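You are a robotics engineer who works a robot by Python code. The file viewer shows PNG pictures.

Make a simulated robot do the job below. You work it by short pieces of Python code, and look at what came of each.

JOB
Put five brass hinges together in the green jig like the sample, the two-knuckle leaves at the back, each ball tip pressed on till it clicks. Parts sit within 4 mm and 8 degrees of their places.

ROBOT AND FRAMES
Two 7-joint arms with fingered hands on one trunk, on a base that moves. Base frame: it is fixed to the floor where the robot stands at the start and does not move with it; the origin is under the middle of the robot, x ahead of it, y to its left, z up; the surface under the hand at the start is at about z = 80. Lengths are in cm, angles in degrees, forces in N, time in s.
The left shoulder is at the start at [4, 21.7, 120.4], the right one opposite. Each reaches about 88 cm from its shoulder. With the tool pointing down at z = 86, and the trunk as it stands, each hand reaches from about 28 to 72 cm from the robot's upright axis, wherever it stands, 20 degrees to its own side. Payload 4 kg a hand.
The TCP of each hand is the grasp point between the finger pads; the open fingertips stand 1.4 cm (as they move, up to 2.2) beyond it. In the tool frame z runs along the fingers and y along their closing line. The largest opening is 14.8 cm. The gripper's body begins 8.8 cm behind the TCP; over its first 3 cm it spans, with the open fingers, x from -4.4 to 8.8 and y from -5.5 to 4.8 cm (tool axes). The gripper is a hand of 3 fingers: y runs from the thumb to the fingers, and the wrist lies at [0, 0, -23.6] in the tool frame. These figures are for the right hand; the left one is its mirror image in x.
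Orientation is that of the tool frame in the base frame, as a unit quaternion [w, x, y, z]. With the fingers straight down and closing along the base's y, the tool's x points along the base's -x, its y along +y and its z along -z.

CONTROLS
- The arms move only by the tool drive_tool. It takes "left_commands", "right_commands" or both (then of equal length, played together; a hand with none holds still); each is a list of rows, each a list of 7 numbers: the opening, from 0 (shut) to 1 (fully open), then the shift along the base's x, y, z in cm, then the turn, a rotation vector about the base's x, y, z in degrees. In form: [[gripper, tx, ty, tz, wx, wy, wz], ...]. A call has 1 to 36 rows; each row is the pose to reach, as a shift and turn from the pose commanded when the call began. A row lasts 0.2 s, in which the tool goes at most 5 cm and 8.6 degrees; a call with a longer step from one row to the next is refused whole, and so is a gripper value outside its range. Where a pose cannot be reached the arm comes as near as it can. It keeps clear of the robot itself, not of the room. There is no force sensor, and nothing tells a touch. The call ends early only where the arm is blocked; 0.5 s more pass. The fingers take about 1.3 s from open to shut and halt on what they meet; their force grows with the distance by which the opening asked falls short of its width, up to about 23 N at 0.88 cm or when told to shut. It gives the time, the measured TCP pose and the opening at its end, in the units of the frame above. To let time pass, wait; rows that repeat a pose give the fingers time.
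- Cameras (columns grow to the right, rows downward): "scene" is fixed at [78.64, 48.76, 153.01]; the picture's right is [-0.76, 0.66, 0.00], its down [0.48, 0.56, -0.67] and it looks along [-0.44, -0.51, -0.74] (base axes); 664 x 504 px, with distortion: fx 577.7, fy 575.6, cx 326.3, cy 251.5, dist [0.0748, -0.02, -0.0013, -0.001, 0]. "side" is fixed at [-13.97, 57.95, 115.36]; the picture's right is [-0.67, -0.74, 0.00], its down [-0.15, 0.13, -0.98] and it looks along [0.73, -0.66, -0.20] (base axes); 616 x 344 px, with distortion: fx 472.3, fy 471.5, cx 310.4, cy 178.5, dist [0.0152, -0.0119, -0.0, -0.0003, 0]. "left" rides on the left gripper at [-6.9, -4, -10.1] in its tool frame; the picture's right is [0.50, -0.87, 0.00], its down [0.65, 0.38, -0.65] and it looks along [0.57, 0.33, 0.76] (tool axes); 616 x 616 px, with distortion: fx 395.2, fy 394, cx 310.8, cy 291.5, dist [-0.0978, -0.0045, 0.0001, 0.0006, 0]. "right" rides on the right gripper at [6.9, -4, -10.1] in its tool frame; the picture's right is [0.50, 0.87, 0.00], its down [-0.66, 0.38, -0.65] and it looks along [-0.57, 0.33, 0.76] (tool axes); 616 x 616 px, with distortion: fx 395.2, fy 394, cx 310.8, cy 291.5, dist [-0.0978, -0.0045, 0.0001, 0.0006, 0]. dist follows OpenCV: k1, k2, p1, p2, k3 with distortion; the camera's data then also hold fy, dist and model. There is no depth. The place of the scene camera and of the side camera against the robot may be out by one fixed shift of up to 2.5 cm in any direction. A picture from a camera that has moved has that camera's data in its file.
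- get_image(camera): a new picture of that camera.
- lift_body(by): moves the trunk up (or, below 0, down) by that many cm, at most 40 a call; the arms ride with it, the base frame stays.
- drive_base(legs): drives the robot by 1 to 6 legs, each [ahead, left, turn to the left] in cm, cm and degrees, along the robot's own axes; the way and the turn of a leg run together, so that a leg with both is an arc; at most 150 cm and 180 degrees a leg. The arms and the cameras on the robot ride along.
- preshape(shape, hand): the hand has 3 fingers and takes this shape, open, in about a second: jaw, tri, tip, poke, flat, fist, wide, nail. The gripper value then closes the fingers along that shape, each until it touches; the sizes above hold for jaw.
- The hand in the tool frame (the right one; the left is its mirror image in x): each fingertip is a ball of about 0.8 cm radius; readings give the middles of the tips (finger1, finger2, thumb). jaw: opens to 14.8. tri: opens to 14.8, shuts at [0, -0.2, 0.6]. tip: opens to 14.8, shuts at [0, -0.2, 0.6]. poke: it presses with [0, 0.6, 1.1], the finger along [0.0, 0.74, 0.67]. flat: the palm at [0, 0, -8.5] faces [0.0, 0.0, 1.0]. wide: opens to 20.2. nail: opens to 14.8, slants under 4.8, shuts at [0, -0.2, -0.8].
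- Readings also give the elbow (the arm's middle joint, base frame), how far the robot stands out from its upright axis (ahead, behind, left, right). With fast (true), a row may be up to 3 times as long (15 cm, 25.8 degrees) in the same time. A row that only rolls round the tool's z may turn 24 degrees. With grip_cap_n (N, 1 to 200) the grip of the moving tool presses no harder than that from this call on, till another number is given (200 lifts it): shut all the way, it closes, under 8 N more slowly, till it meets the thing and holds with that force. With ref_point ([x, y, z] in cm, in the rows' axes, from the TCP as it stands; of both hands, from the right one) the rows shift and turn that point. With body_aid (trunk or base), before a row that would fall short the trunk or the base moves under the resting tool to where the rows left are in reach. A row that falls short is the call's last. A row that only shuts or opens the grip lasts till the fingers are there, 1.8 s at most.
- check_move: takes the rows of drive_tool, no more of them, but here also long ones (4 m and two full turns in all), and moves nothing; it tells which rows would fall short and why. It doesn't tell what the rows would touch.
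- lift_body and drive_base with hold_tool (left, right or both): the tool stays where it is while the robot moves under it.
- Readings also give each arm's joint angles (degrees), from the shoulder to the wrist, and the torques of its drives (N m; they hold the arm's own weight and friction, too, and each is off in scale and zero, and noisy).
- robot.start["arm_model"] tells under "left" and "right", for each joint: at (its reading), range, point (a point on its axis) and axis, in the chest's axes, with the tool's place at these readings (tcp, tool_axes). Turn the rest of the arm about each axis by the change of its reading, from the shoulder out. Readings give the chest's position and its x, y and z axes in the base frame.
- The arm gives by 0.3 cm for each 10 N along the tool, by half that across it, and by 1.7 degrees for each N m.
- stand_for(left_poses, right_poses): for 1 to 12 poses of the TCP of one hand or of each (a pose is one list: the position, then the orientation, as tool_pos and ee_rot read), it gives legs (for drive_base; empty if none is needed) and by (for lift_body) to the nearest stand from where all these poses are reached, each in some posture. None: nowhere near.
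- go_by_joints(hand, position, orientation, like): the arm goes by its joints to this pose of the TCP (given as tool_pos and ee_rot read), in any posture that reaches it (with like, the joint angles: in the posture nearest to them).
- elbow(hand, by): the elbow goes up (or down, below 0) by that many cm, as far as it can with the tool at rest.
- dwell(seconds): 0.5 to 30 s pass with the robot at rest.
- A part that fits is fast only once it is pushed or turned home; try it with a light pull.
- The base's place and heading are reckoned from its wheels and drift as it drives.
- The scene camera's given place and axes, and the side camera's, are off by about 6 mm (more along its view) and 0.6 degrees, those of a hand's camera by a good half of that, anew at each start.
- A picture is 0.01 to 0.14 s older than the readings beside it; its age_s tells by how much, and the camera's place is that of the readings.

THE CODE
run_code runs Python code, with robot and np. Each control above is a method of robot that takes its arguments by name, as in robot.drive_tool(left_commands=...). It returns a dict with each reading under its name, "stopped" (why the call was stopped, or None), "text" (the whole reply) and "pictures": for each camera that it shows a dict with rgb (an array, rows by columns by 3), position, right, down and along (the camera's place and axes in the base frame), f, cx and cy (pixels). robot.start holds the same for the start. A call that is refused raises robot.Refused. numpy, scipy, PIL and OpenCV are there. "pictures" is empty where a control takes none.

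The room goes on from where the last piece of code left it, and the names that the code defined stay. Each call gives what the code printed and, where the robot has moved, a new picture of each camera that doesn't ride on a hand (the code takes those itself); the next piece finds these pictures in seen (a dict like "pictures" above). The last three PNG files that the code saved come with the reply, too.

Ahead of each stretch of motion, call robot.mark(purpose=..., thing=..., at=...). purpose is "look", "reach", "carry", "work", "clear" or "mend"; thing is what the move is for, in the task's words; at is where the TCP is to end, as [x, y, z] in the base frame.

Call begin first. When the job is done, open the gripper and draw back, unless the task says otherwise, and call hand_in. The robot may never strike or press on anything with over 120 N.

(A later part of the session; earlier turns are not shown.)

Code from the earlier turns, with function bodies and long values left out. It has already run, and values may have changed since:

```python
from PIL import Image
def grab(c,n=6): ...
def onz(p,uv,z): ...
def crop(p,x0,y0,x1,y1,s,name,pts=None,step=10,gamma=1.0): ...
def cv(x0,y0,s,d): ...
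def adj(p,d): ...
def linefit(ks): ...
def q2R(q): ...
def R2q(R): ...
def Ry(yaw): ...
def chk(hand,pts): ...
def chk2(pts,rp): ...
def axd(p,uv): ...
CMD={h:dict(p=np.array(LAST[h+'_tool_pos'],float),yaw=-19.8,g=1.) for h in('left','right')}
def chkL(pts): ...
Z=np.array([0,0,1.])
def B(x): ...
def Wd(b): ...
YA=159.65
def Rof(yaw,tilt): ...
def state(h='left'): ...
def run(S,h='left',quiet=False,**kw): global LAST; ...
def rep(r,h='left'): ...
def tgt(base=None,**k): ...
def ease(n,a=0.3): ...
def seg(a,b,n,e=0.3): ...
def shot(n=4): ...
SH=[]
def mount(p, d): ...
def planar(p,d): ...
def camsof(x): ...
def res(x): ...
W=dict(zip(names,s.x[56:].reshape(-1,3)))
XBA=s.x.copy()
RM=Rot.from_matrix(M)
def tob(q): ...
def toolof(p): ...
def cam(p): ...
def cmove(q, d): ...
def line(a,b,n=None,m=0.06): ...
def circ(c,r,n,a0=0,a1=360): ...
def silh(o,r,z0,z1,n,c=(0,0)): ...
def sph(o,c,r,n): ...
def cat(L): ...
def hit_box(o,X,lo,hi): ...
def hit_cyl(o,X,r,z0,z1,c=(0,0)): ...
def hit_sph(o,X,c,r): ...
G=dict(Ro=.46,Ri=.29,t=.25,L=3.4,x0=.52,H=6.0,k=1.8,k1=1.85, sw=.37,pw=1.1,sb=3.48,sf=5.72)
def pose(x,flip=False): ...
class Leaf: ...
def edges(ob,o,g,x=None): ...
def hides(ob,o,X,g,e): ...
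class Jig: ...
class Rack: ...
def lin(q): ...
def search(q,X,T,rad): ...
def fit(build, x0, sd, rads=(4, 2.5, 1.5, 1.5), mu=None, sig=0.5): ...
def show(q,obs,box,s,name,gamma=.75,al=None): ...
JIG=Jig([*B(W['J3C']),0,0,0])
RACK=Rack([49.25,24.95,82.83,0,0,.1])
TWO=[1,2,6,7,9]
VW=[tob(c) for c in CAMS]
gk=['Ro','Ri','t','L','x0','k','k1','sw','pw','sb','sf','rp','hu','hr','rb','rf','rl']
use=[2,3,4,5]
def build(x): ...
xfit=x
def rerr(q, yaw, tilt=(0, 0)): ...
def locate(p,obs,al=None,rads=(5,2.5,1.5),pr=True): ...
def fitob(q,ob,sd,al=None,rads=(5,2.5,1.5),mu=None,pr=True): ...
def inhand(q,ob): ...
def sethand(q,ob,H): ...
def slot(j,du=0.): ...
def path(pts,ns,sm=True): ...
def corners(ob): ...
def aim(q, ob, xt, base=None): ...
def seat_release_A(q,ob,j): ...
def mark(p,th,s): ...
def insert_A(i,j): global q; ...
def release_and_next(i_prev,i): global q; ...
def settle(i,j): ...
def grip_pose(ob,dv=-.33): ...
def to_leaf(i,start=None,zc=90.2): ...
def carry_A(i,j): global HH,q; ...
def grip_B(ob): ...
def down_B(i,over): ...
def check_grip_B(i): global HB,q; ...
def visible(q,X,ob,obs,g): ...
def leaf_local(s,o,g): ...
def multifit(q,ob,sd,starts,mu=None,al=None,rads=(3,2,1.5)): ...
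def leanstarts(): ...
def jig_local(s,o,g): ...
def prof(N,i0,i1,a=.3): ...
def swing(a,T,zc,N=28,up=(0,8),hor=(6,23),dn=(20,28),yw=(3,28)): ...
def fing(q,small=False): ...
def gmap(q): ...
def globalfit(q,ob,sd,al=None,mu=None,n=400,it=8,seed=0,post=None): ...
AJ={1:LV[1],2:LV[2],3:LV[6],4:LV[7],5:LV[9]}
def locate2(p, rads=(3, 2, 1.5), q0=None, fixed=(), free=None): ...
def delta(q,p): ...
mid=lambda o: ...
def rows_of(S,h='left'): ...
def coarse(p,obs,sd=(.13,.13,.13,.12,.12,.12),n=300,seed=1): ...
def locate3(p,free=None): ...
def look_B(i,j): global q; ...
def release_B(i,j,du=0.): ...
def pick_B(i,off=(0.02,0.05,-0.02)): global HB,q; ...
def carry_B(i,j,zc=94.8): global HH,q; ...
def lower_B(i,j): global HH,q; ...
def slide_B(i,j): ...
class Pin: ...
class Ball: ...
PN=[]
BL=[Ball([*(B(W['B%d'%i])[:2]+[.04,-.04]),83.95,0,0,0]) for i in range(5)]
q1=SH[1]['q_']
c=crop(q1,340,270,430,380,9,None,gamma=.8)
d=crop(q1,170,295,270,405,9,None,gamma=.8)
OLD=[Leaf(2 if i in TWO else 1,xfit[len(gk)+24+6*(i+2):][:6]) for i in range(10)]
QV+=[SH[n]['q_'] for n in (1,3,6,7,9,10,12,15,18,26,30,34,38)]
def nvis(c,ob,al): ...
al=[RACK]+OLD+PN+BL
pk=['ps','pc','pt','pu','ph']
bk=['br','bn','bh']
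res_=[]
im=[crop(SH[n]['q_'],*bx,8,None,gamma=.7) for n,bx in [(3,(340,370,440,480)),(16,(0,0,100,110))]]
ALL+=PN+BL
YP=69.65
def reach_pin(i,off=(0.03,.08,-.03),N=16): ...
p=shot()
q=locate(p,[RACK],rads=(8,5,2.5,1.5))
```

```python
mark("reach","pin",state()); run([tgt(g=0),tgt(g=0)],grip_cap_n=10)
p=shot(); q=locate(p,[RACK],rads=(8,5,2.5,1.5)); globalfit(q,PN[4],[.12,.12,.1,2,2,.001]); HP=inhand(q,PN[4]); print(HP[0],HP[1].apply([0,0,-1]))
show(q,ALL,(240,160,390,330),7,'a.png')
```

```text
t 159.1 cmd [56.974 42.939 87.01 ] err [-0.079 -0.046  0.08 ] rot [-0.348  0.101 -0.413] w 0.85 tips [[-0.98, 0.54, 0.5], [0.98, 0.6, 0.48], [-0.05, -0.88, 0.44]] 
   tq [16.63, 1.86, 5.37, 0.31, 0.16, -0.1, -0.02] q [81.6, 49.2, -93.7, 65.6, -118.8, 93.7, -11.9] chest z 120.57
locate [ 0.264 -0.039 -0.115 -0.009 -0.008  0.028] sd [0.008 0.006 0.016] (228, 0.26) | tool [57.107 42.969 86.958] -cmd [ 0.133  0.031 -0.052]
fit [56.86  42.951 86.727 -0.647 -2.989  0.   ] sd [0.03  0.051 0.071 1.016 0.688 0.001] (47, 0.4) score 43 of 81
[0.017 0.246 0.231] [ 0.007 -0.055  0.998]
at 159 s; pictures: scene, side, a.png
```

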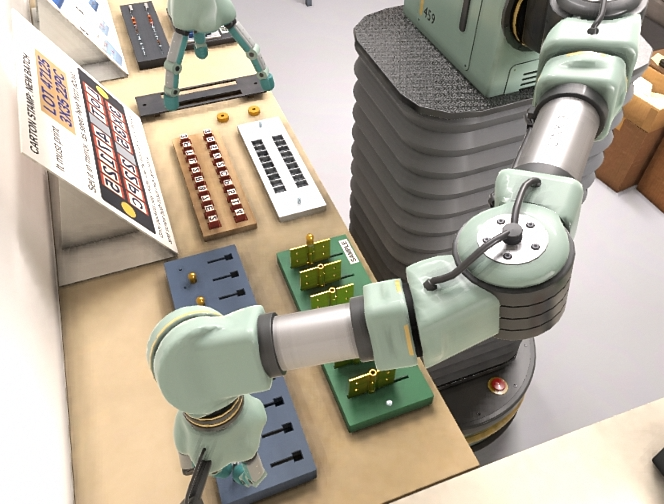

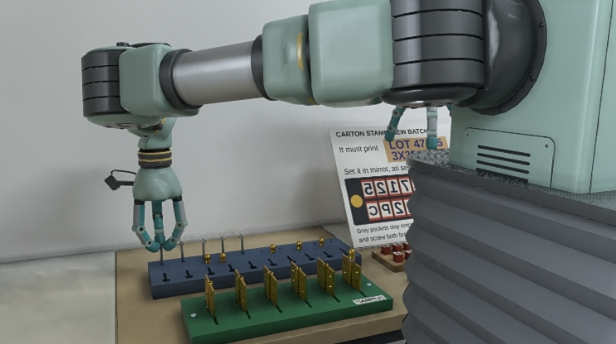

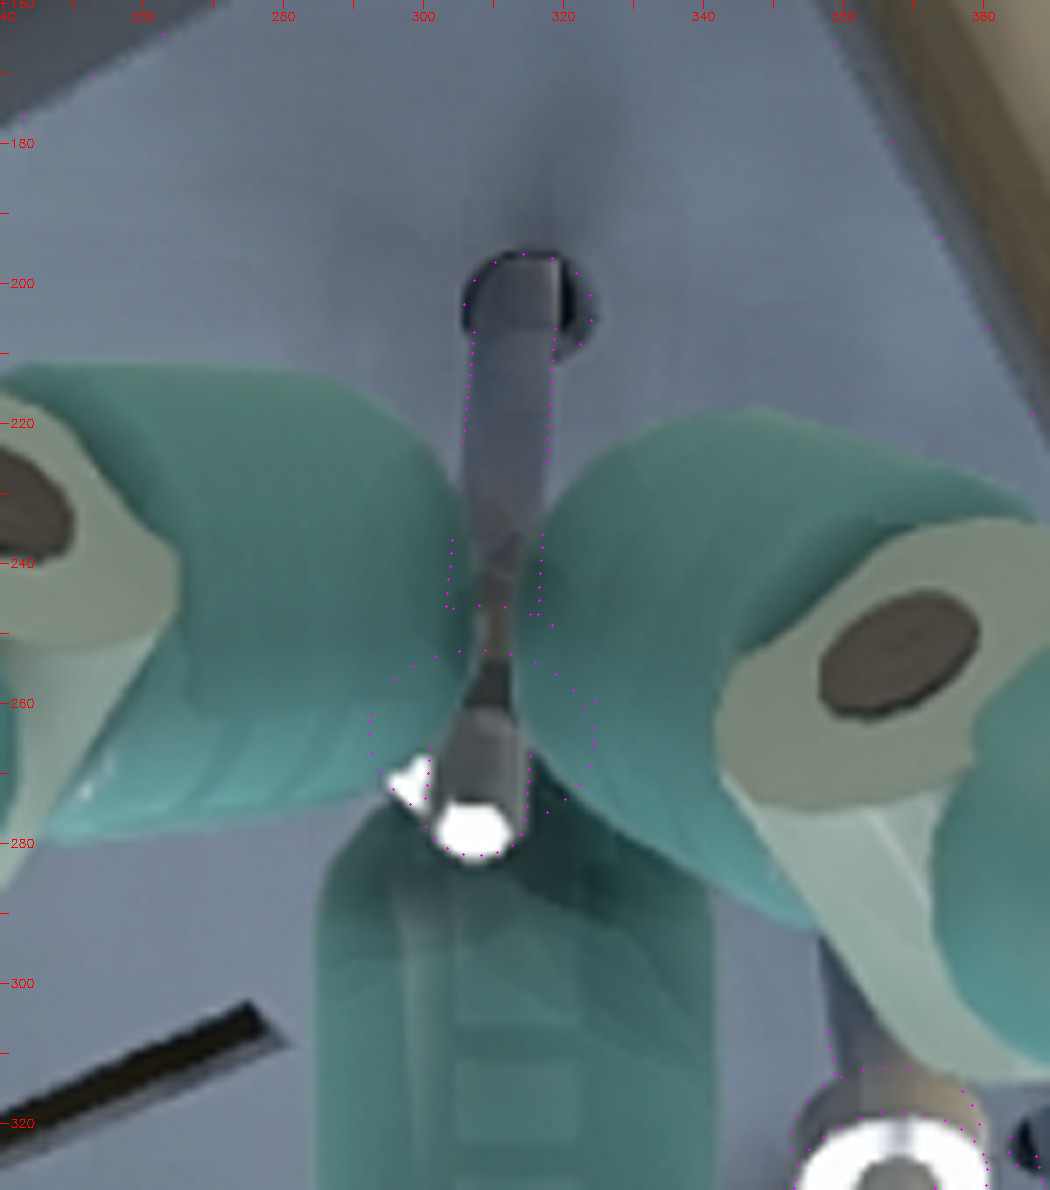

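```python
def carry_pin(j,zh,tilt=(0,0),duv=(0,0)):
    a=state(); A=AJ[j]
    T=np.r_[A.x[0]+duv[0],A.x[1]+duv[1],zh,YP+.4,*tilt,0]; N=17
    S=a+(T-a)*prof(N,5,16)[:,None]; zc=zh+1.0
    S[:,2]=a[2]+(zc-a[2])*prof(N,0,9,.45)+(zh-zc)*prof(N,12,17,.4)
    mark("carry","pin",tgt(T,z=88)); run(list(S))
carry_pin(5,93.9,duv=(0.0,-.05))
p=shot(); q=cam(p); sethand(q,PN[4],HP); q=locate3(p); sethand(q,PN[4],HP); print(PN[4].x)
show(q,ALL,(240,120,390,310),7,'a.png'); crop(q,240,120,390,310,7,'b.png',gamma=.75)
ps=grab('side',8); crop(ps,180,190,260,310,9,'c.png',gamma=.75)
```

```text
t 162.9 cmd [36.572 37.28  93.9  ] err [-0.062  0.068  0.16 ] rot [-0.13  -0.189  0.159] w 0.0 tips [[-0.5, 0.32, 0.54], [0.5, 0.31, 0.49], [0.0, -0.42, 0.51]] 
   tq [8.86, 0.52, 5.61, -0.02, 0.24, -0.17, -0.08] q [90.5, 75.2, -95.9, 125.2, -125.4, 102.9, 18.0] chest z 120.45
locate [ 0.096 -0.08   0.003  0.03  -0.048  0.19 ] (757, 0.29) | tool [36.664 37.341 94.029] -cmd [0.092 0.061 0.129]
   leaf 2 slot 4 [ 0.06  -0.012 86.76   0.919 -0.036 -0.157]
   leaf 2 slot 5 [-0.064 -0.025 86.757  0.446 -0.039  0.346]
   leaf 1 slot 1 [ 0.08   0.032 86.759 -0.481 -0.034  0.258]
   leaf 1 slot 2 [-0.017  0.022 86.759 -0.364 -0.015 -0.352]
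   leaf 1 slot 5 [-0.059  0.008 86.758 -0.198  0.005  0.461]
[36.419 37.321 93.797 -0.418 -3.404  0.563]
at 163 s; pictures: scene, side, a.png, b.png, c.png
```

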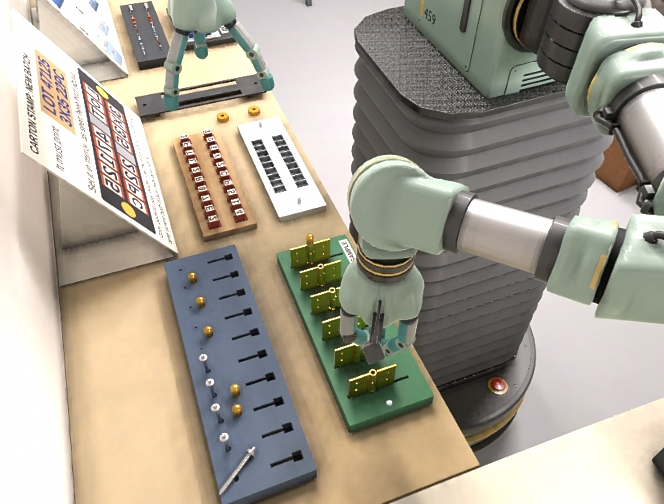

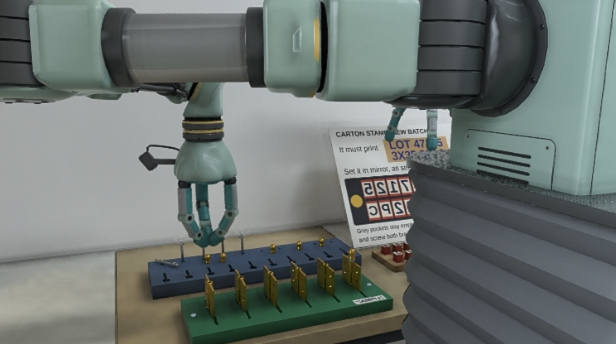

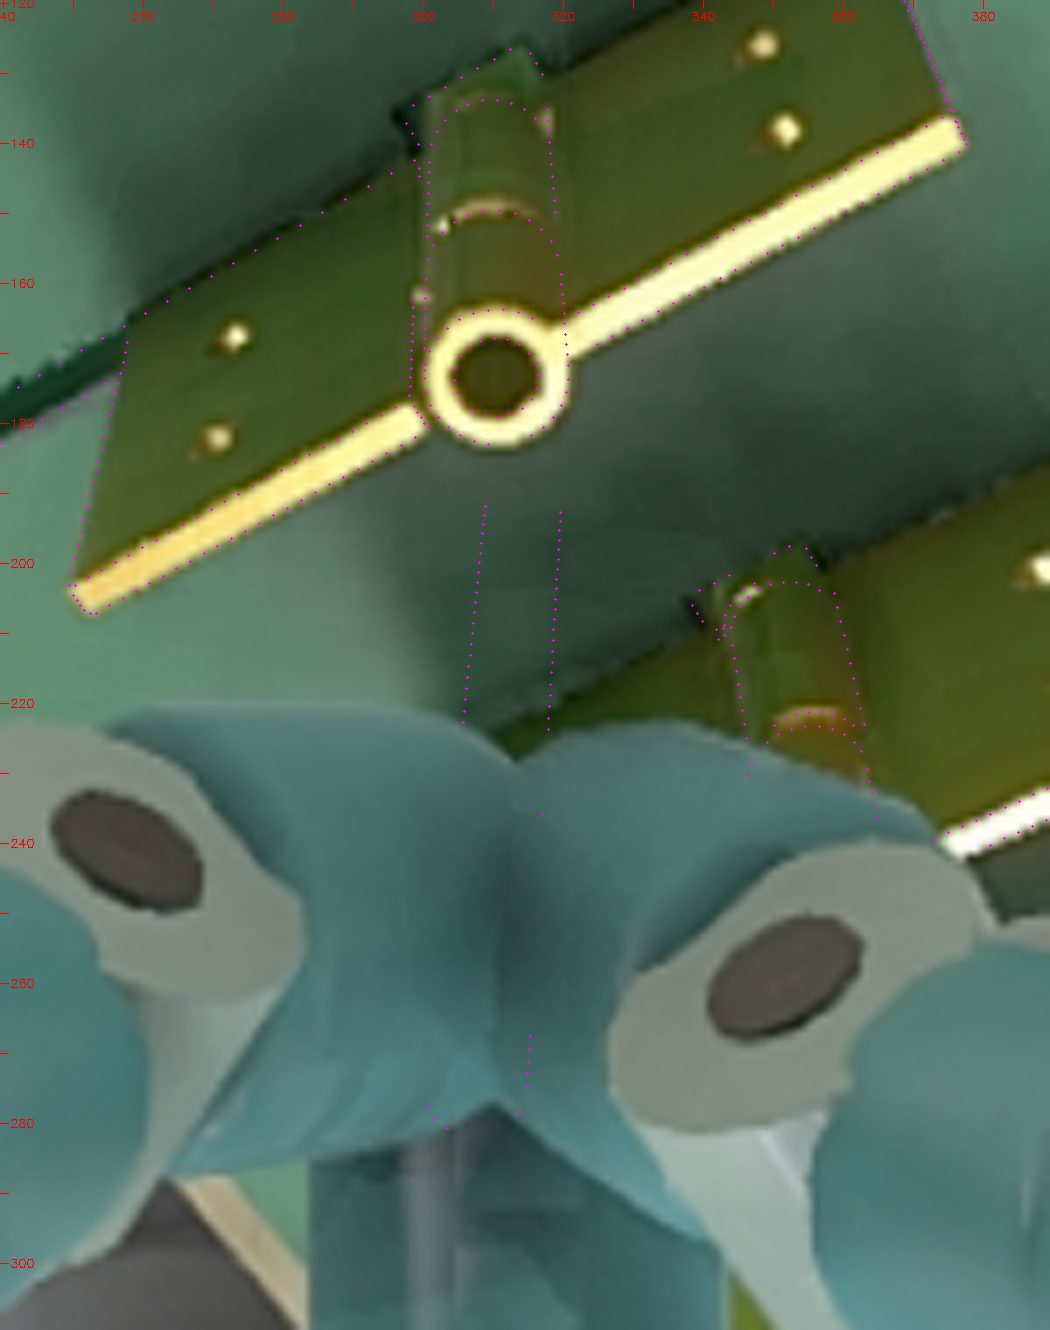

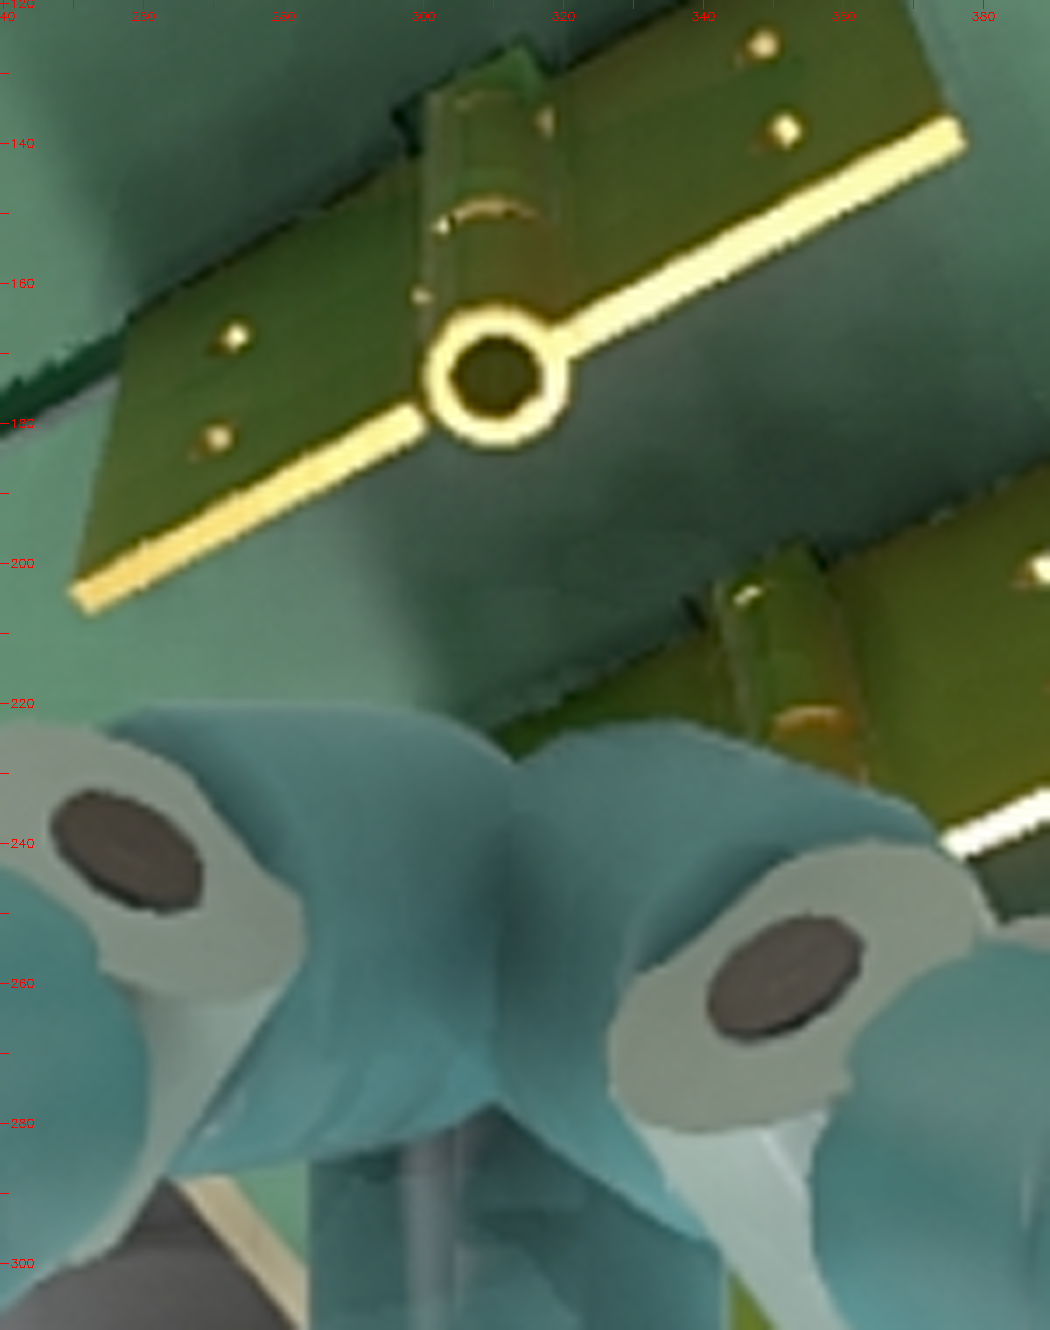

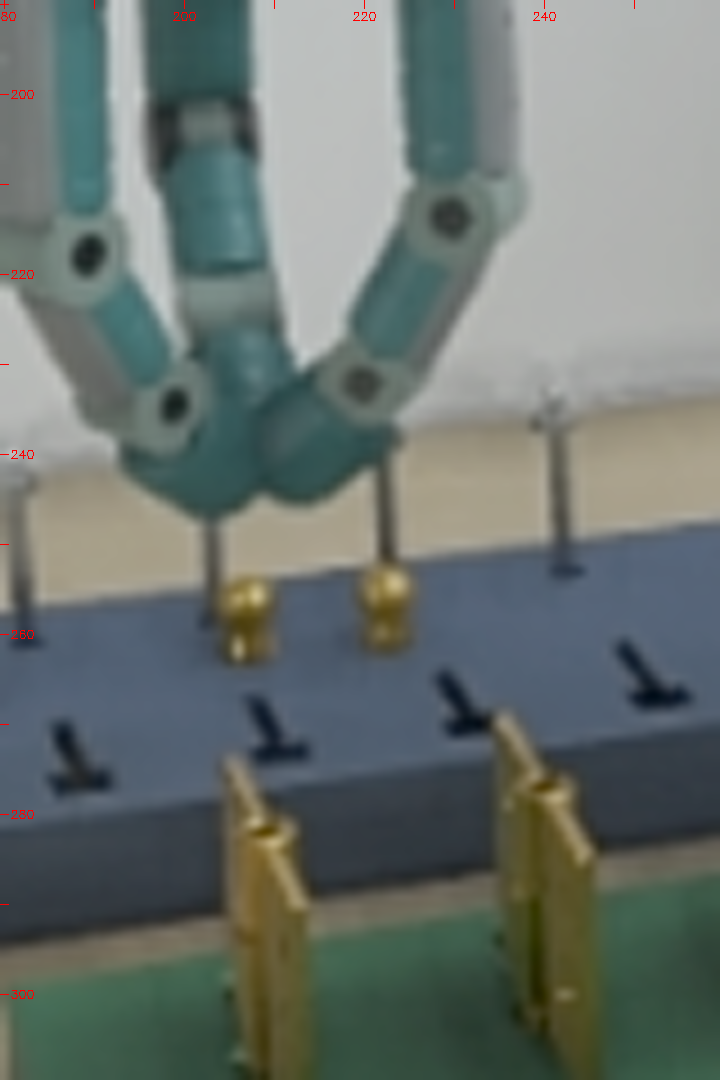

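```python
P2={c:grab(c,10) for c in ('scene','side')}
i_=0
QS={}
for c,j in (('scene',0),('side',1)):
    d=XBA[6*j:6*j+6].copy(); d[:3]+=XBA[24:27]; QS[c]=tob(adj(P2[c],d)); lin(QS[c])
    al=[o for o in ALL if o is not PN[4]]
    x,e,st=fit(lambda x:[(cc,ob,ob.x,G,al) for cc in [cmove(QS[c],x)] for ob in [JIG,RACK]+PN[:4]+BL],np.zeros(6),[.2]*3+[.15]*3,rads=(2,1.5)); print(c,x,st); QS[c]=cmove(QS[c],x)
crop(QS['scene'],200,430,290,504,12,'a.png',gamma=.8); crop(QS['side'],140,240,200,285,16,'b.png',gamma=.7)
```

```text
scene [-0.03   0.085 -0.006 -0.055  0.024  0.09 ] (1343, 0.26)
side [ 0.209  0.083  0.085 -0.047  0.11  -0.085] (1201, 0.33)
at 163 s; pictures: a.png, b.png
```

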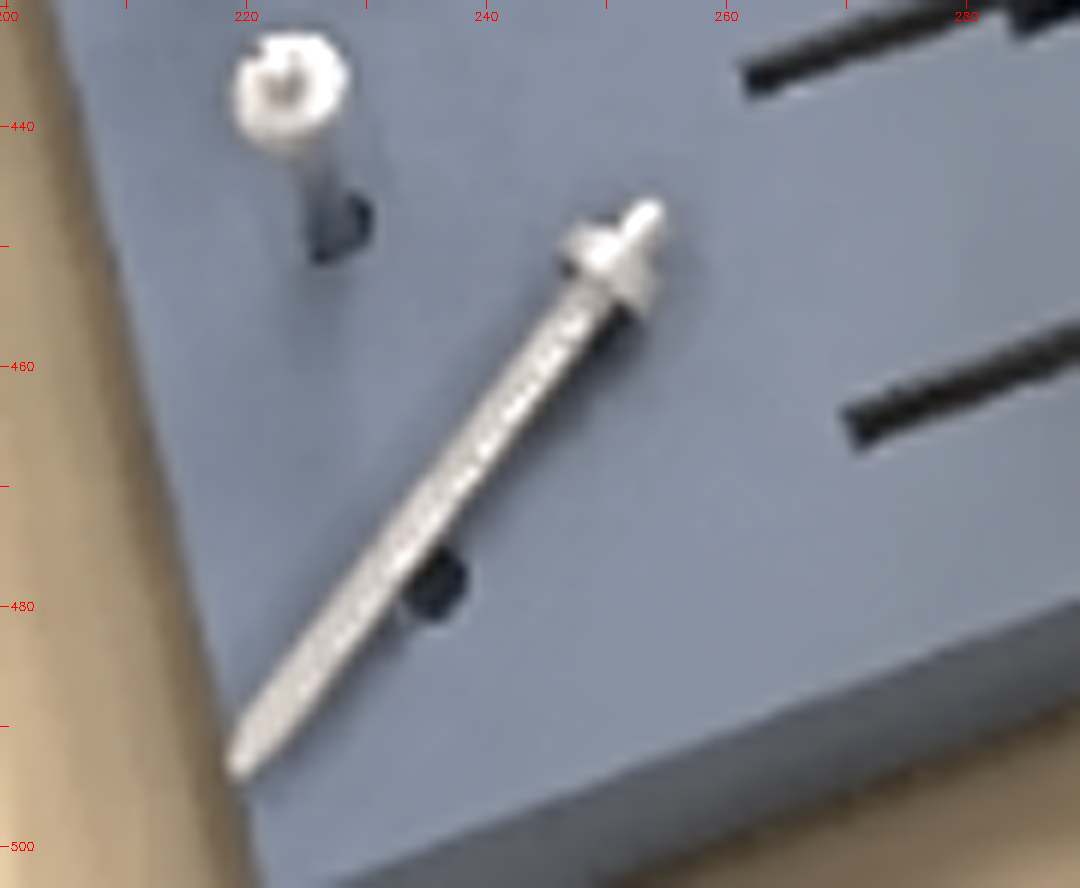

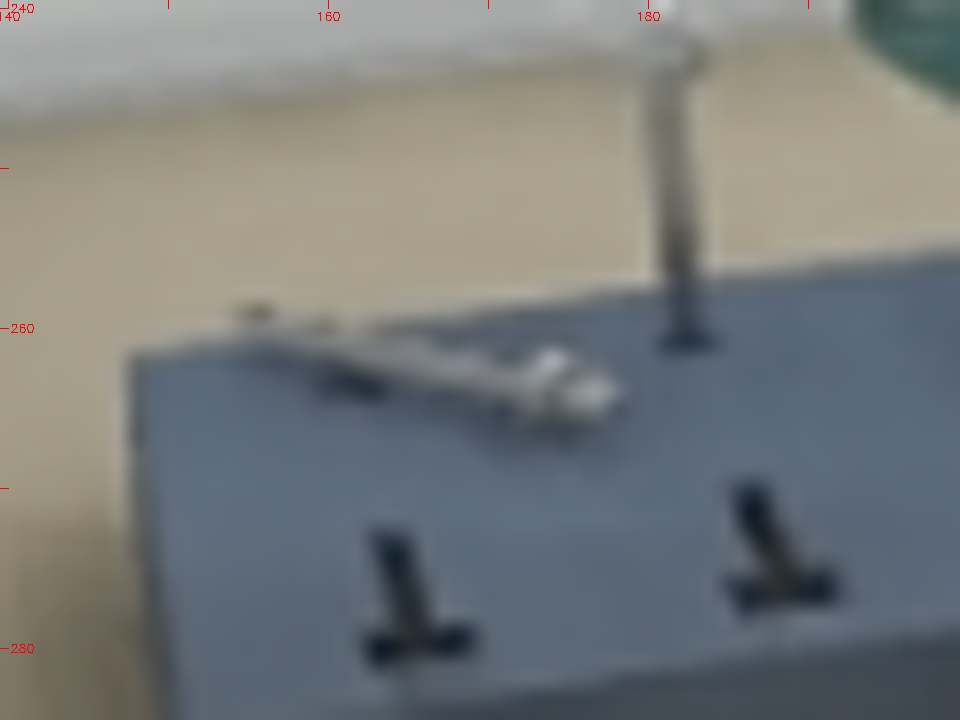

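```python
qs,qd=QS['scene'],QS['side']
tip=onz(qs,[(200+232/12-.5,430+775/12-.5)],83.0)[0]; stub=onz(qs,[(200+656/12-.5,430+203/12-.5)],83.38)[0]
print(tip,stub,np.linalg.norm(tip-stub))
G.update(pl=float(np.linalg.norm(tip-stub)-.57),pe=.12,pk=.5)
def pin_local(s,o,g):
    a=np.degrees(np.arctan2(o[1],o[0]))
    E=[circ([0,0,0],g['pc'],28),circ([0,0,-g['pt']],g['pc'],24),circ([0,0,g['ph']],g['pu']-.04,14)]
    E+=silh(o,g['pu'],0,g['ph'],5)+silh(o,g['pc'],-g['pt']-.07,.07,2)+silh(o,g['ps'],-g['pl']+g['pk']-.1,-g['pt'],50)
    for t in np.radians([a-90,a+90]):
        c=np.array([np.cos(t),np.sin(t),0]); E.append(line(c*g['ps']-Z*(g['pl']-g['pk']),c*g['pe']-Z*g['pl'],4))
    E.append(circ([0,0,-g['pl']],g['pe'],6,a-80,a+80))
    return cat(E)
def pin_occl(s,o,X,g,e): return hit_cyl(o,X,g['pc']+e,-g['pt']-e,e)|hit_cyl(o,X,g['pu']+e,0,g['ph']-.06+e)|hit_cyl(o,X,g['ps']+e,-g['pl']+g['pk'],0)|hit_cyl(o,X,g['pe']+e,-g['pl']-e,0)
Pin.local=pin_local; Pin.occl=pin_occl
def rv_to(ax):
    ax=ax/np.linalg.norm(ax); c=np.cross(Z,ax); return np.degrees(c/np.linalg.norm(c)*np.arccos(ax[2]))
ax=(stub-tip)/np.linalg.norm(stub-tip); FP=PN[4]; FP.x=np.r_[stub-.57*ax,rv_to(ax)]
def b(x):
    g={**G,'pl':x[6]}; return [(c,FP,x[:6],g,[FP]) for c in(qs,qd)]
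x,e,st=fit(b,np.r_[FP.x,G['pl']],[.1,.1,.02,1,1,.01,.1],rads=(1.5,1.25)); print(x,e,st); FP.x=x[:6]; G['pl']=x[6]
ax=pose(FP.x)[1].apply(Z); print('axis',ax,np.degrees(np.arctan2(-ax[1],-ax[0])))
show(qs,[FP],(200,430,290,504),10,'a.png')
YL=YA+np.degrees(np.arctan2(-ax[1],-ax[0])); gp=FP.x[:3]-1.7*ax
def level(az,ang=90):  # tool z points along azimuth az (bench), tool x down
    d=np.array([np.cos(np.radians(az)),np.sin(np.radians(az)),0]); r=np.cross(-Z,d)*ang; return [YA+(az-180)%360,r[0],r[1]]
for az in (225,250,270,290,310,330):
    L=level(az); a=state()
    pts=[np.r_[gp[:2],92,YL,0,0,.1],np.r_[gp[:2],84,YL,0,0,.1],np.r_[gp[:2],94,YL,0,0,.1]]
    e=np.r_[36.6,37.4,94,L,.1]; pts+=seg(pts[-1],e,6,0)+[tgt(e,z=89.5)]
    print(az,robot.check_move(left_commands=rows_of(pts))['text'].split('\n')[0])
```

```text
[59.466 44.15  83.   ] [53.966 40.156 83.38 ] 6.807952271411065
[ 54.487  40.593  83.367  51.612 -71.464  -0.      6.128] [0.012 0.012 0.014 0.384 0.21  0.01  0.026] (335, 0.32)
axis [-0.81  -0.585  0.032] 35.83711234954261
225 left hand would fall short: row 8, 9, 10 (row 8: joint 3, 6 at its end (1 is at the shoulder); short by 2.6 cm and 16.0 degrees; no clear posture reaches the last pose from here; it does with the base 10.0 cm ahead and 0.0 to the left; it does with the tool turned by [13.0, -27.0, 0.0] degrees about the base axes; with body_aid the robot looks for a place from which the rows are in reach)
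250 left hand would fall short: row 10 (row 10: joint 6 at its end (1 is at the shoulder); short by 1.8 cm and 1.0 degrees; the last pose is in reach with the trunk moved by -10.0 cm; with body_aid the robot looks for a place from which the rows are in reach)
270 every row is in reach
290 every row is in reach
310 every row is in reach
330 every row is in reach
at 163 s; pictures: scene, side, a.png
```

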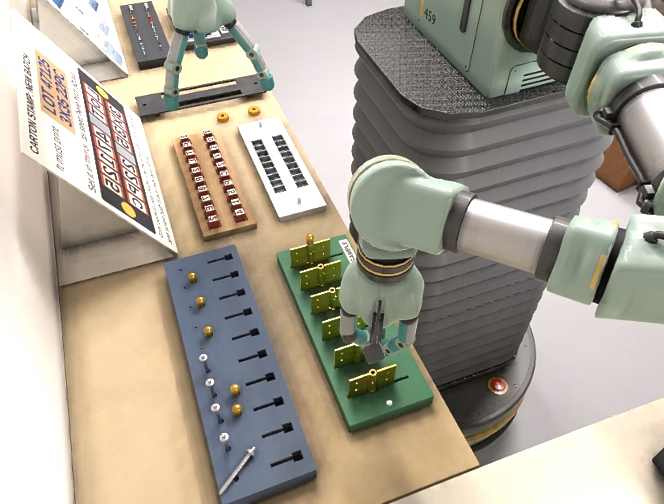

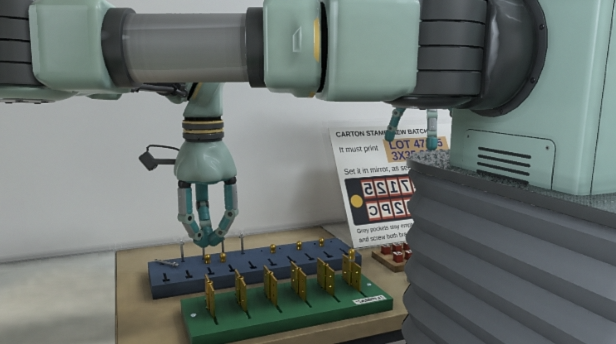

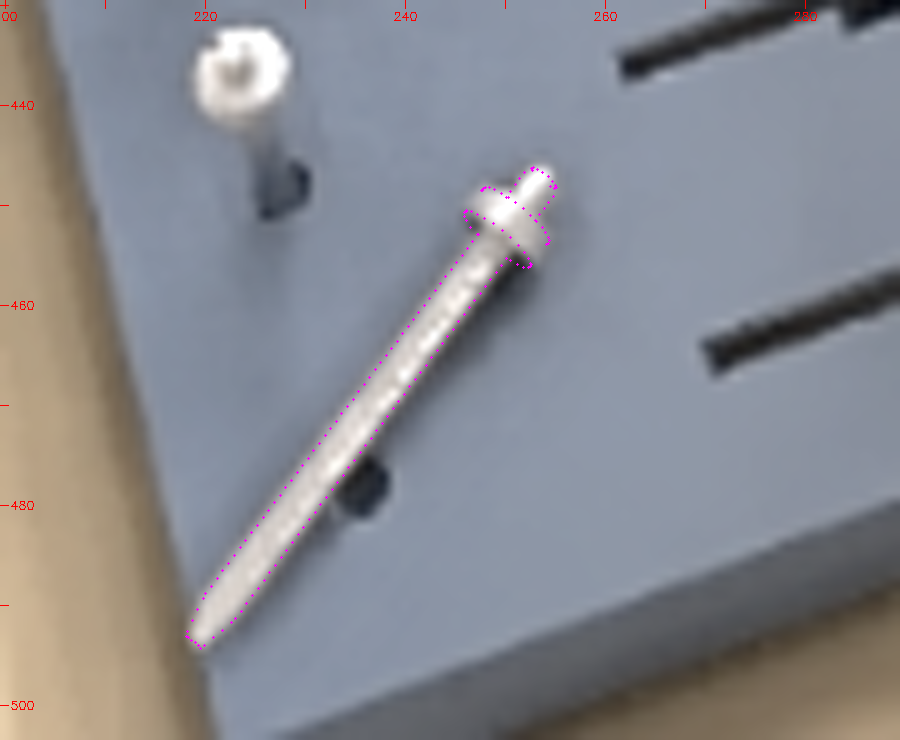

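```python
ax=pose(FP.x)[1].apply(Z); gp=FP.x[:3]-2.35*ax; YL=YA+np.degrees(np.arctan2(-ax[1],-ax[0]))
ty=(RM*Ry(YL)).apply([0,1,0]); print(gp,YL,ty)
g=np.r_[gp[:2]+.25*ty[:2]-[.06,.1],85.6,YL+.4,0,0,1.5/14.8]
mark("mend","pin",tgt(g,z=83.1))
r=robot.preshape(shape='nail',hand='left'); CMD['left']['g']=1.; LAST=r; print(r['left_fingertips'],r['left_grip_width'])
a=state(); N=22
S=a+(g-a)*prof(N,0,16)[:,None]; S[:,3]=a[3]+(g[3]-a[3])*prof(N,0,18,.15); S[:,2]=a[2]+(g[2]-a[2])*prof(N,13,22); S[:,6]=a[6]+(g[6]-a[6])*prof(N,0,9,.2)
c=robot.check_move(left_commands=rows_of(S))['text']; print(c)
if c.startswith('every'):
    run(list(S))
    p=shot(); q=locate(p,[RACK],rads=(8,5,2.5,1.5)); show(q,ALL,(0,0,616,616),2,'a.png'); ps=grab('side',8); crop(ps,120,190,220,290,9,'c.png',gamma=.75)
```

```text
[56.391 41.968 83.291] 195.4871123495426 [ 0.585 -0.811  0.   ]
[[-6.64, 3.85, 0.8], [6.67, 3.91, 0.73], [-0.01, -7.7, 0.81]] 13.83
every row is in reach
left fingertips at the last pose, as now bent (base frame): [[61.6, 13.6, 85.1], [75.2, 17.4, 85.1], [65.1, 27.4, 85.1]]
t 168.8 cmd [56.478 41.666 85.6  ] err [-0.176 -0.049  0.22 ] rot [ 0.054 -0.101  0.098] w 1.51 tips [[-1.26, 0.76, -0.88], [1.33, 0.75, -0.83], [0.04, -1.67, -0.77]] 
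   tq [15.6, 2.52, 5.71, 0.59, 0.17, -0.14, 0.0] q [74.3, 49.2, -81.7, 69.0, -128.9, 99.4, 114.8] chest z 120.22
locate [ 0.066 -0.063  0.046 -0.045 -0.064 -0.116] sd [0.015 0.008 0.012] (50, 0.22) | tool [56.491 41.7   85.597] -cmd [ 0.013  0.034 -0.003]
at 169 s; pictures: scene, side, a.png, c.png
```

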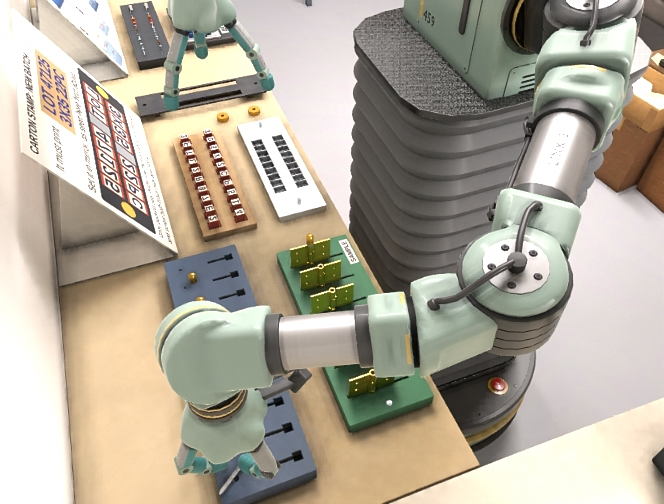

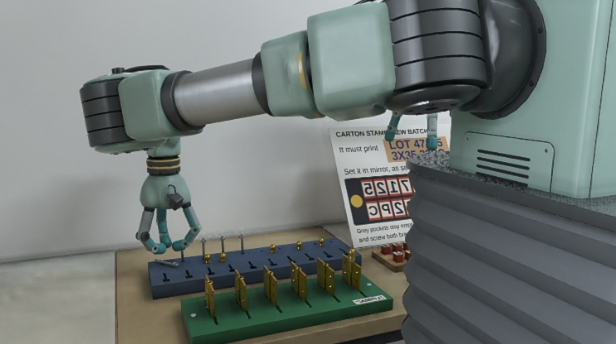

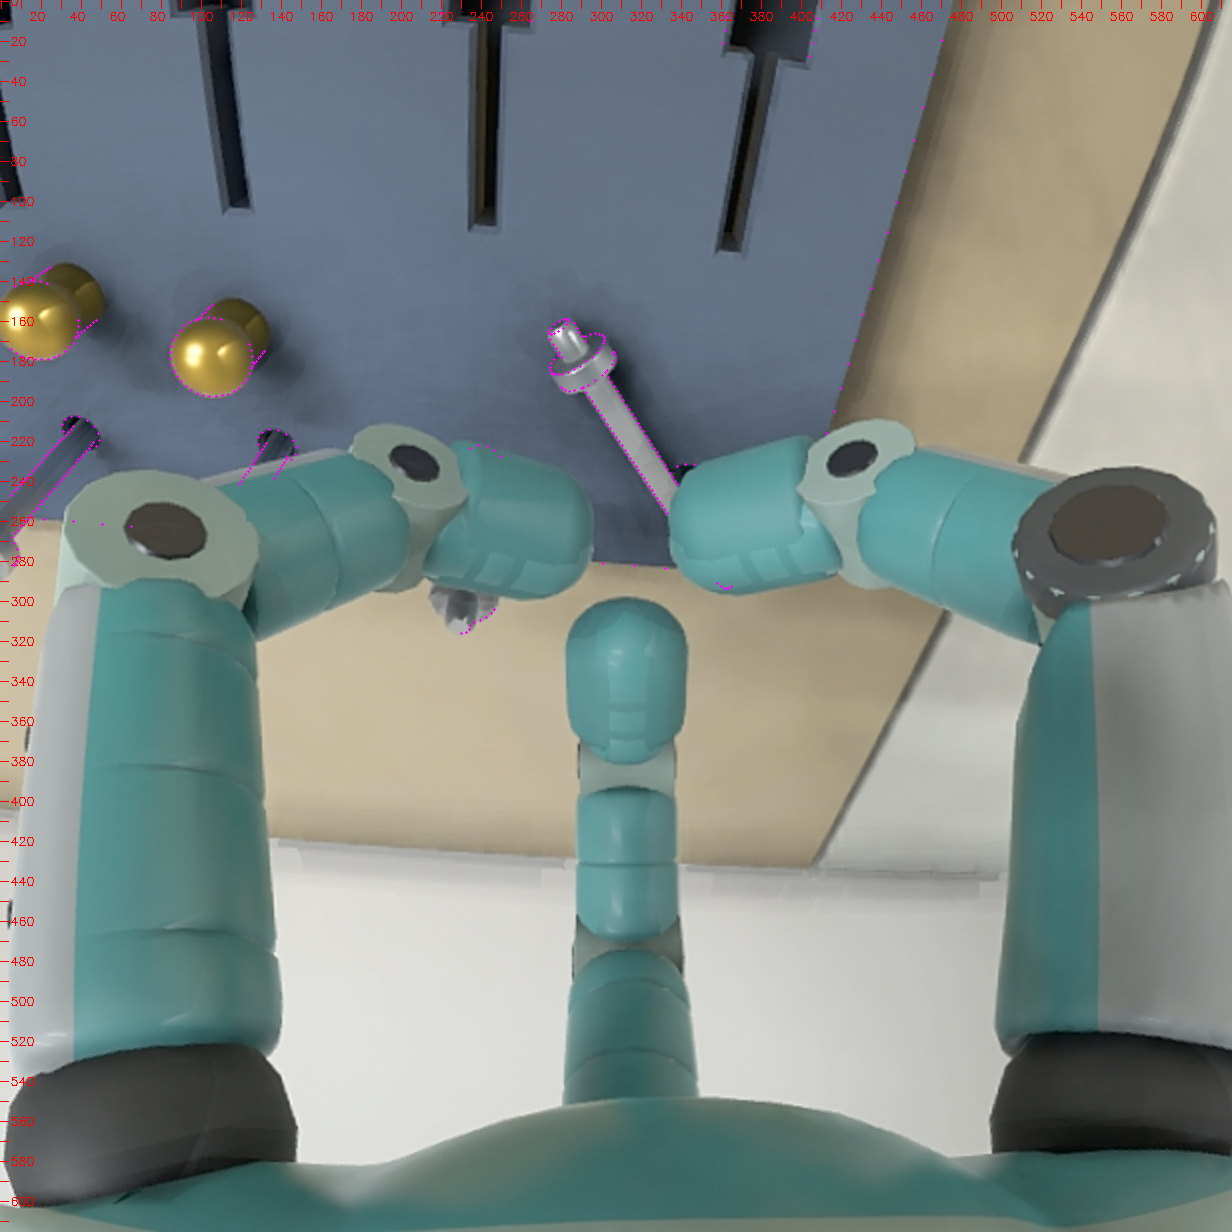

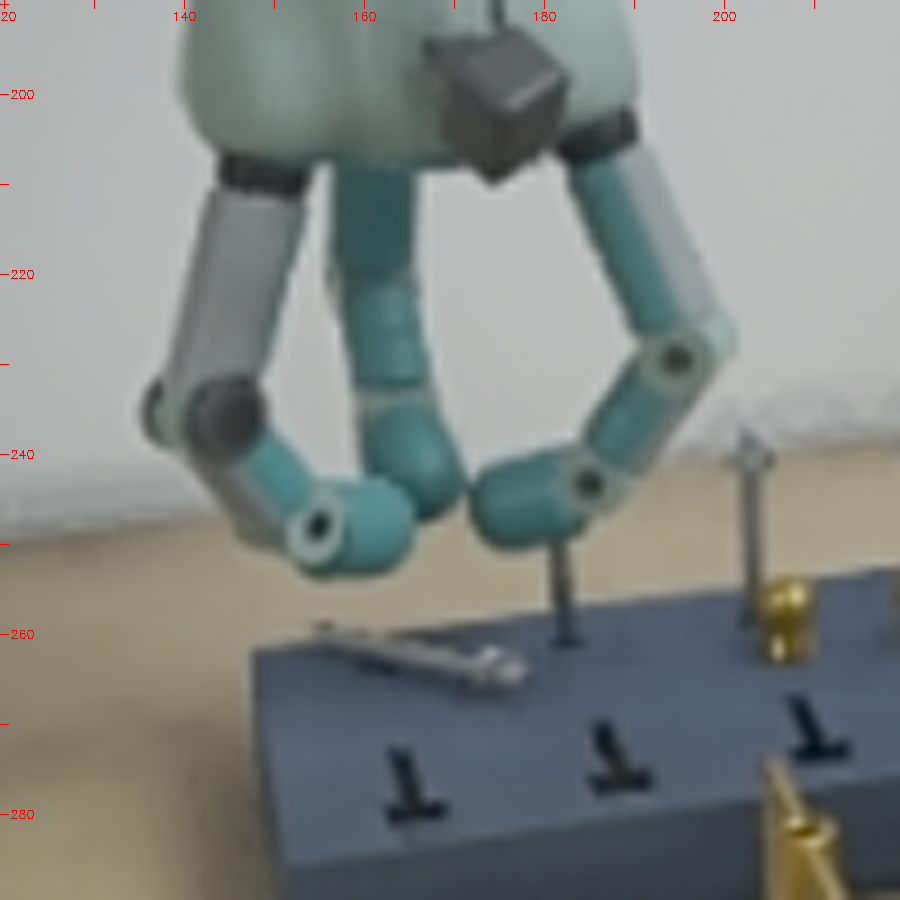

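```python
fitob(q,FP,[.1,.1,.015,1,1,.01],rads=(2.5,1.5)); H=inhand(q,FP); axh=H[1].apply(-Z); print(H[0],axh)
mid_=H[0]+axh*(-H[0][0]/axh[0]); print('shaft at tool x=0',mid_)
d=q['RT'].apply([H[0][0]+2.35,mid_[1]+.42,0]); T=tgt(du=d[0],dv=d[1],z=82.82,dyaw=-np.degrees(np.arctan2(axh[1],axh[0]))); print(T-state())
mark("mend","pin",T); run([tgt(T,dz=1.9),tgt(T,dz=1.0),tgt(T,dz=.4),tgt(T,dz=.12),T,T])
p=shot(); q=locate(p,[RACK]+BL[3:],rads=(8,5,2.5,1.5)); show(q,ALL,(180,130,460,400),4,'a.png'); ps=grab('side',8); crop(ps,130,220,210,290,12,'c.png',gamma=.75)
```

```text
fit [ 54.502  40.587  83.374  51.754 -71.62   -0.   ] sd [0.009 0.004 0.015 0.244 0.15  0.01 ] (113, 0.32)
[-2.263 -0.282  2.222] [1.    0.007 0.029]
shaft at tool x=0 [ 0.    -0.267  2.288]
[ 0.161 -0.072 -2.78  -0.393  0.     0.     0.   ]
t 170.3 cmd [56.639 41.594 82.82 ] err [-0.143 -0.012  0.1  ] rot [0.    0.    0.021] w 1.51 tips [[-1.26, 0.76, -0.88], [1.33, 0.75, -0.83], [0.04, -1.67, -0.77]] 
   tq [15.84, 3.57, 5.43, 0.69, 0.19, -0.15, 0.03] q [71.3, 47.8, -81.1, 66.1, -128.6, 95.9, 114.4] chest z 120.22
locate [ 0.026 -0.048 -0.046 -0.053 -0.131 -0.129] sd [0.01  0.006 0.007] (64, 0.38) | tool [56.635 41.67  82.792] -cmd [-0.004  0.076 -0.028]
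at 170 s; pictures: scene, side, a.png, c.png
```

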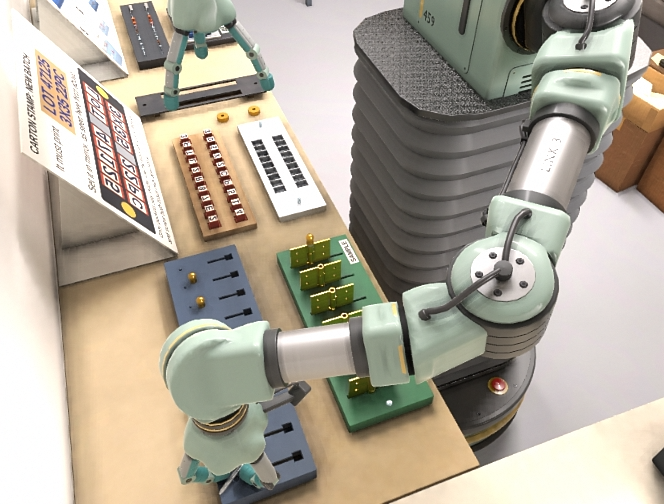

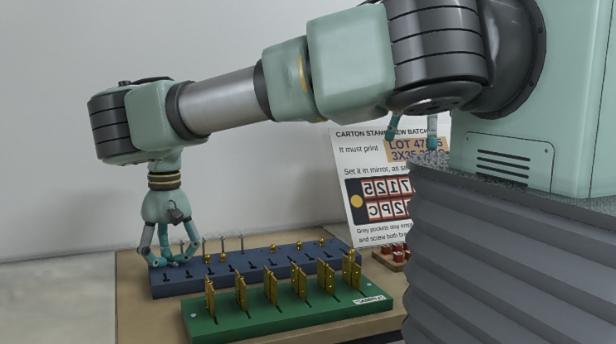

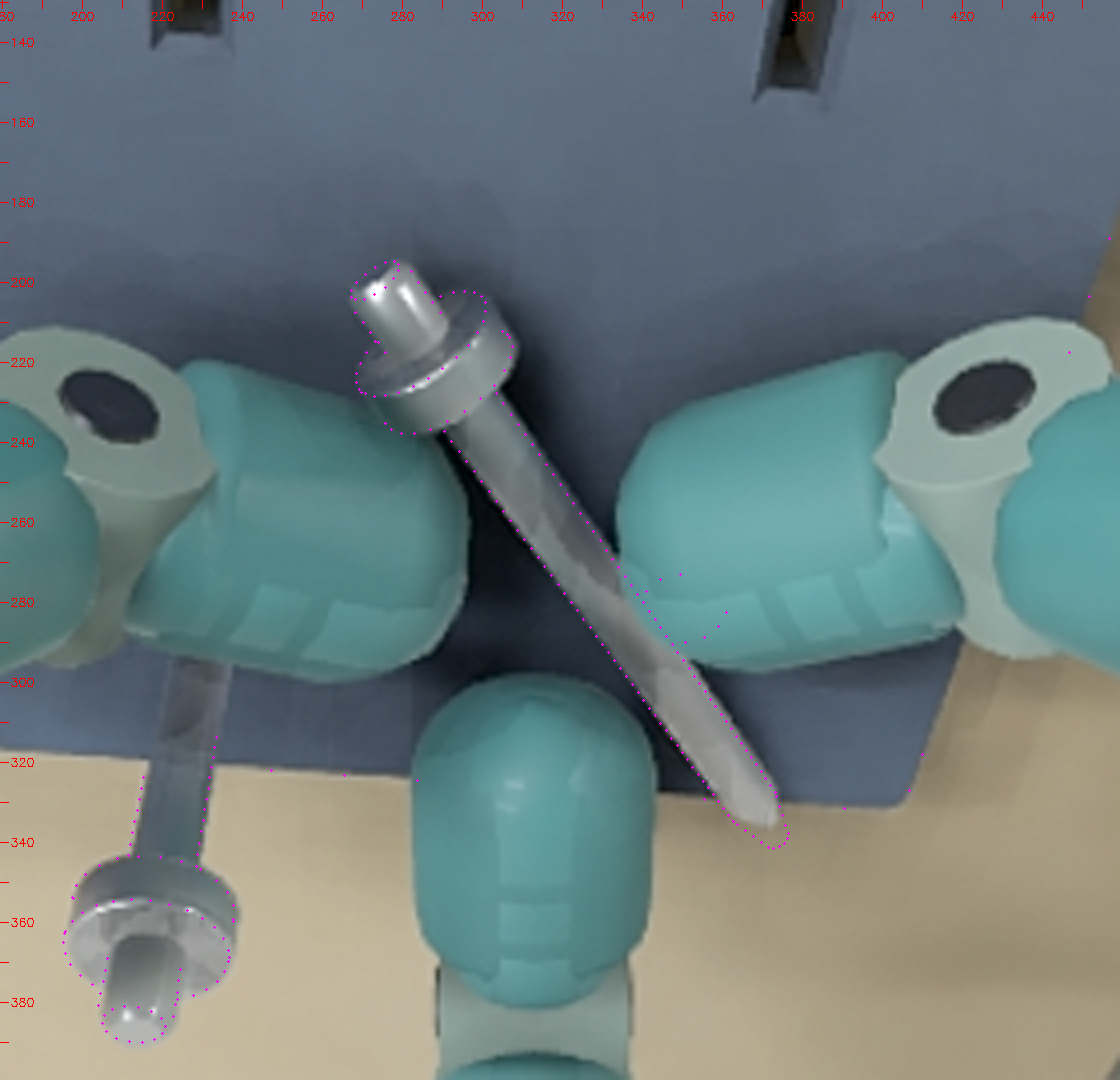

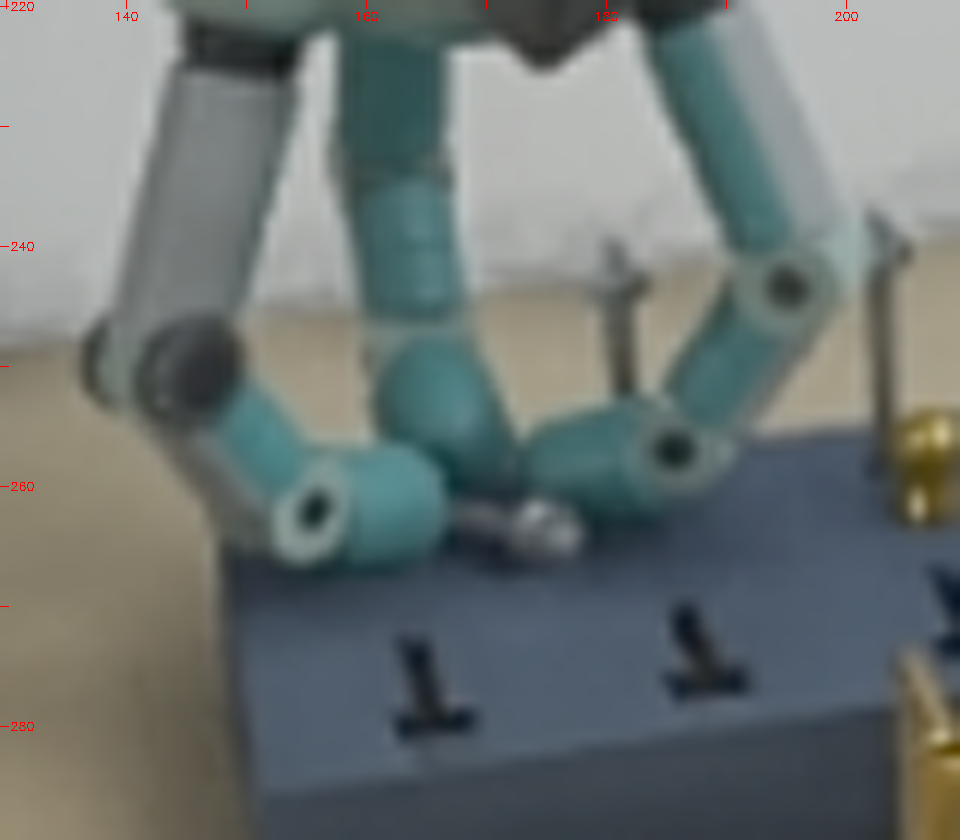

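```python
T=tgt(dz=-.35); mark("mend","pin",T); run([tgt(dz=-.2),T,T])
p=shot(); q=locate(p,[RACK]+BL[3:],rads=(8,5,2.5,1.5))
def b(x):
    g={**G,'pl':x[6],'pk':x[7],'pe':x[8]}; return [(c,FP,x[:6],g,ALL) for c in(q,SH[-2]['q_'])]
x,e,st=fit(b,np.r_[FP.x,5.9,.45,.1],[.05,.05,.015,1,1,.01,.1,.1,.03],rads=(2.5,1.5)); print(x,e,st); FP.x=x[:6]; G.update(pl=x[6],pk=x[7],pe=x[8])
H=inhand(q,FP); print(H[0],H[1].apply(-Z)); show(q,ALL,(240,170,420,360),6,'a.png')
```

```text
t 171.0 cmd [56.639 41.594 82.47 ] err [-0.222  0.258  0.06 ] rot [0.    0.    0.021] w 1.51 tips [[-1.26, 0.76, -0.88], [1.33, 0.75, -0.83], [0.04, -1.67, -0.77]] 
   tq [15.39, 3.16, 5.52, 0.7, 0.17, -0.11, 0.03] q [70.9, 47.6, -81.0, 65.8, -128.5, 95.5, 114.5] chest z 120.22
locate [ 0.009 -0.206  0.016 -0.092 -0.122 -0.112] sd [0.009 0.005 0.007] (64, 0.36) | tool [56.634 41.715 82.464] -cmd [-0.004  0.121 -0.006]
[ 54.489  40.606  83.402  52.8   -71.805   0.      5.757   0.328   0.076] [0.009 0.003 0.014 0.438 0.201 0.01  0.05  0.032 0.016] (304, 0.4)
[-2.388 -0.354 -0.94 ] [ 1.    -0.009  0.016]
at 171 s; pictures: scene, side, a.png
```

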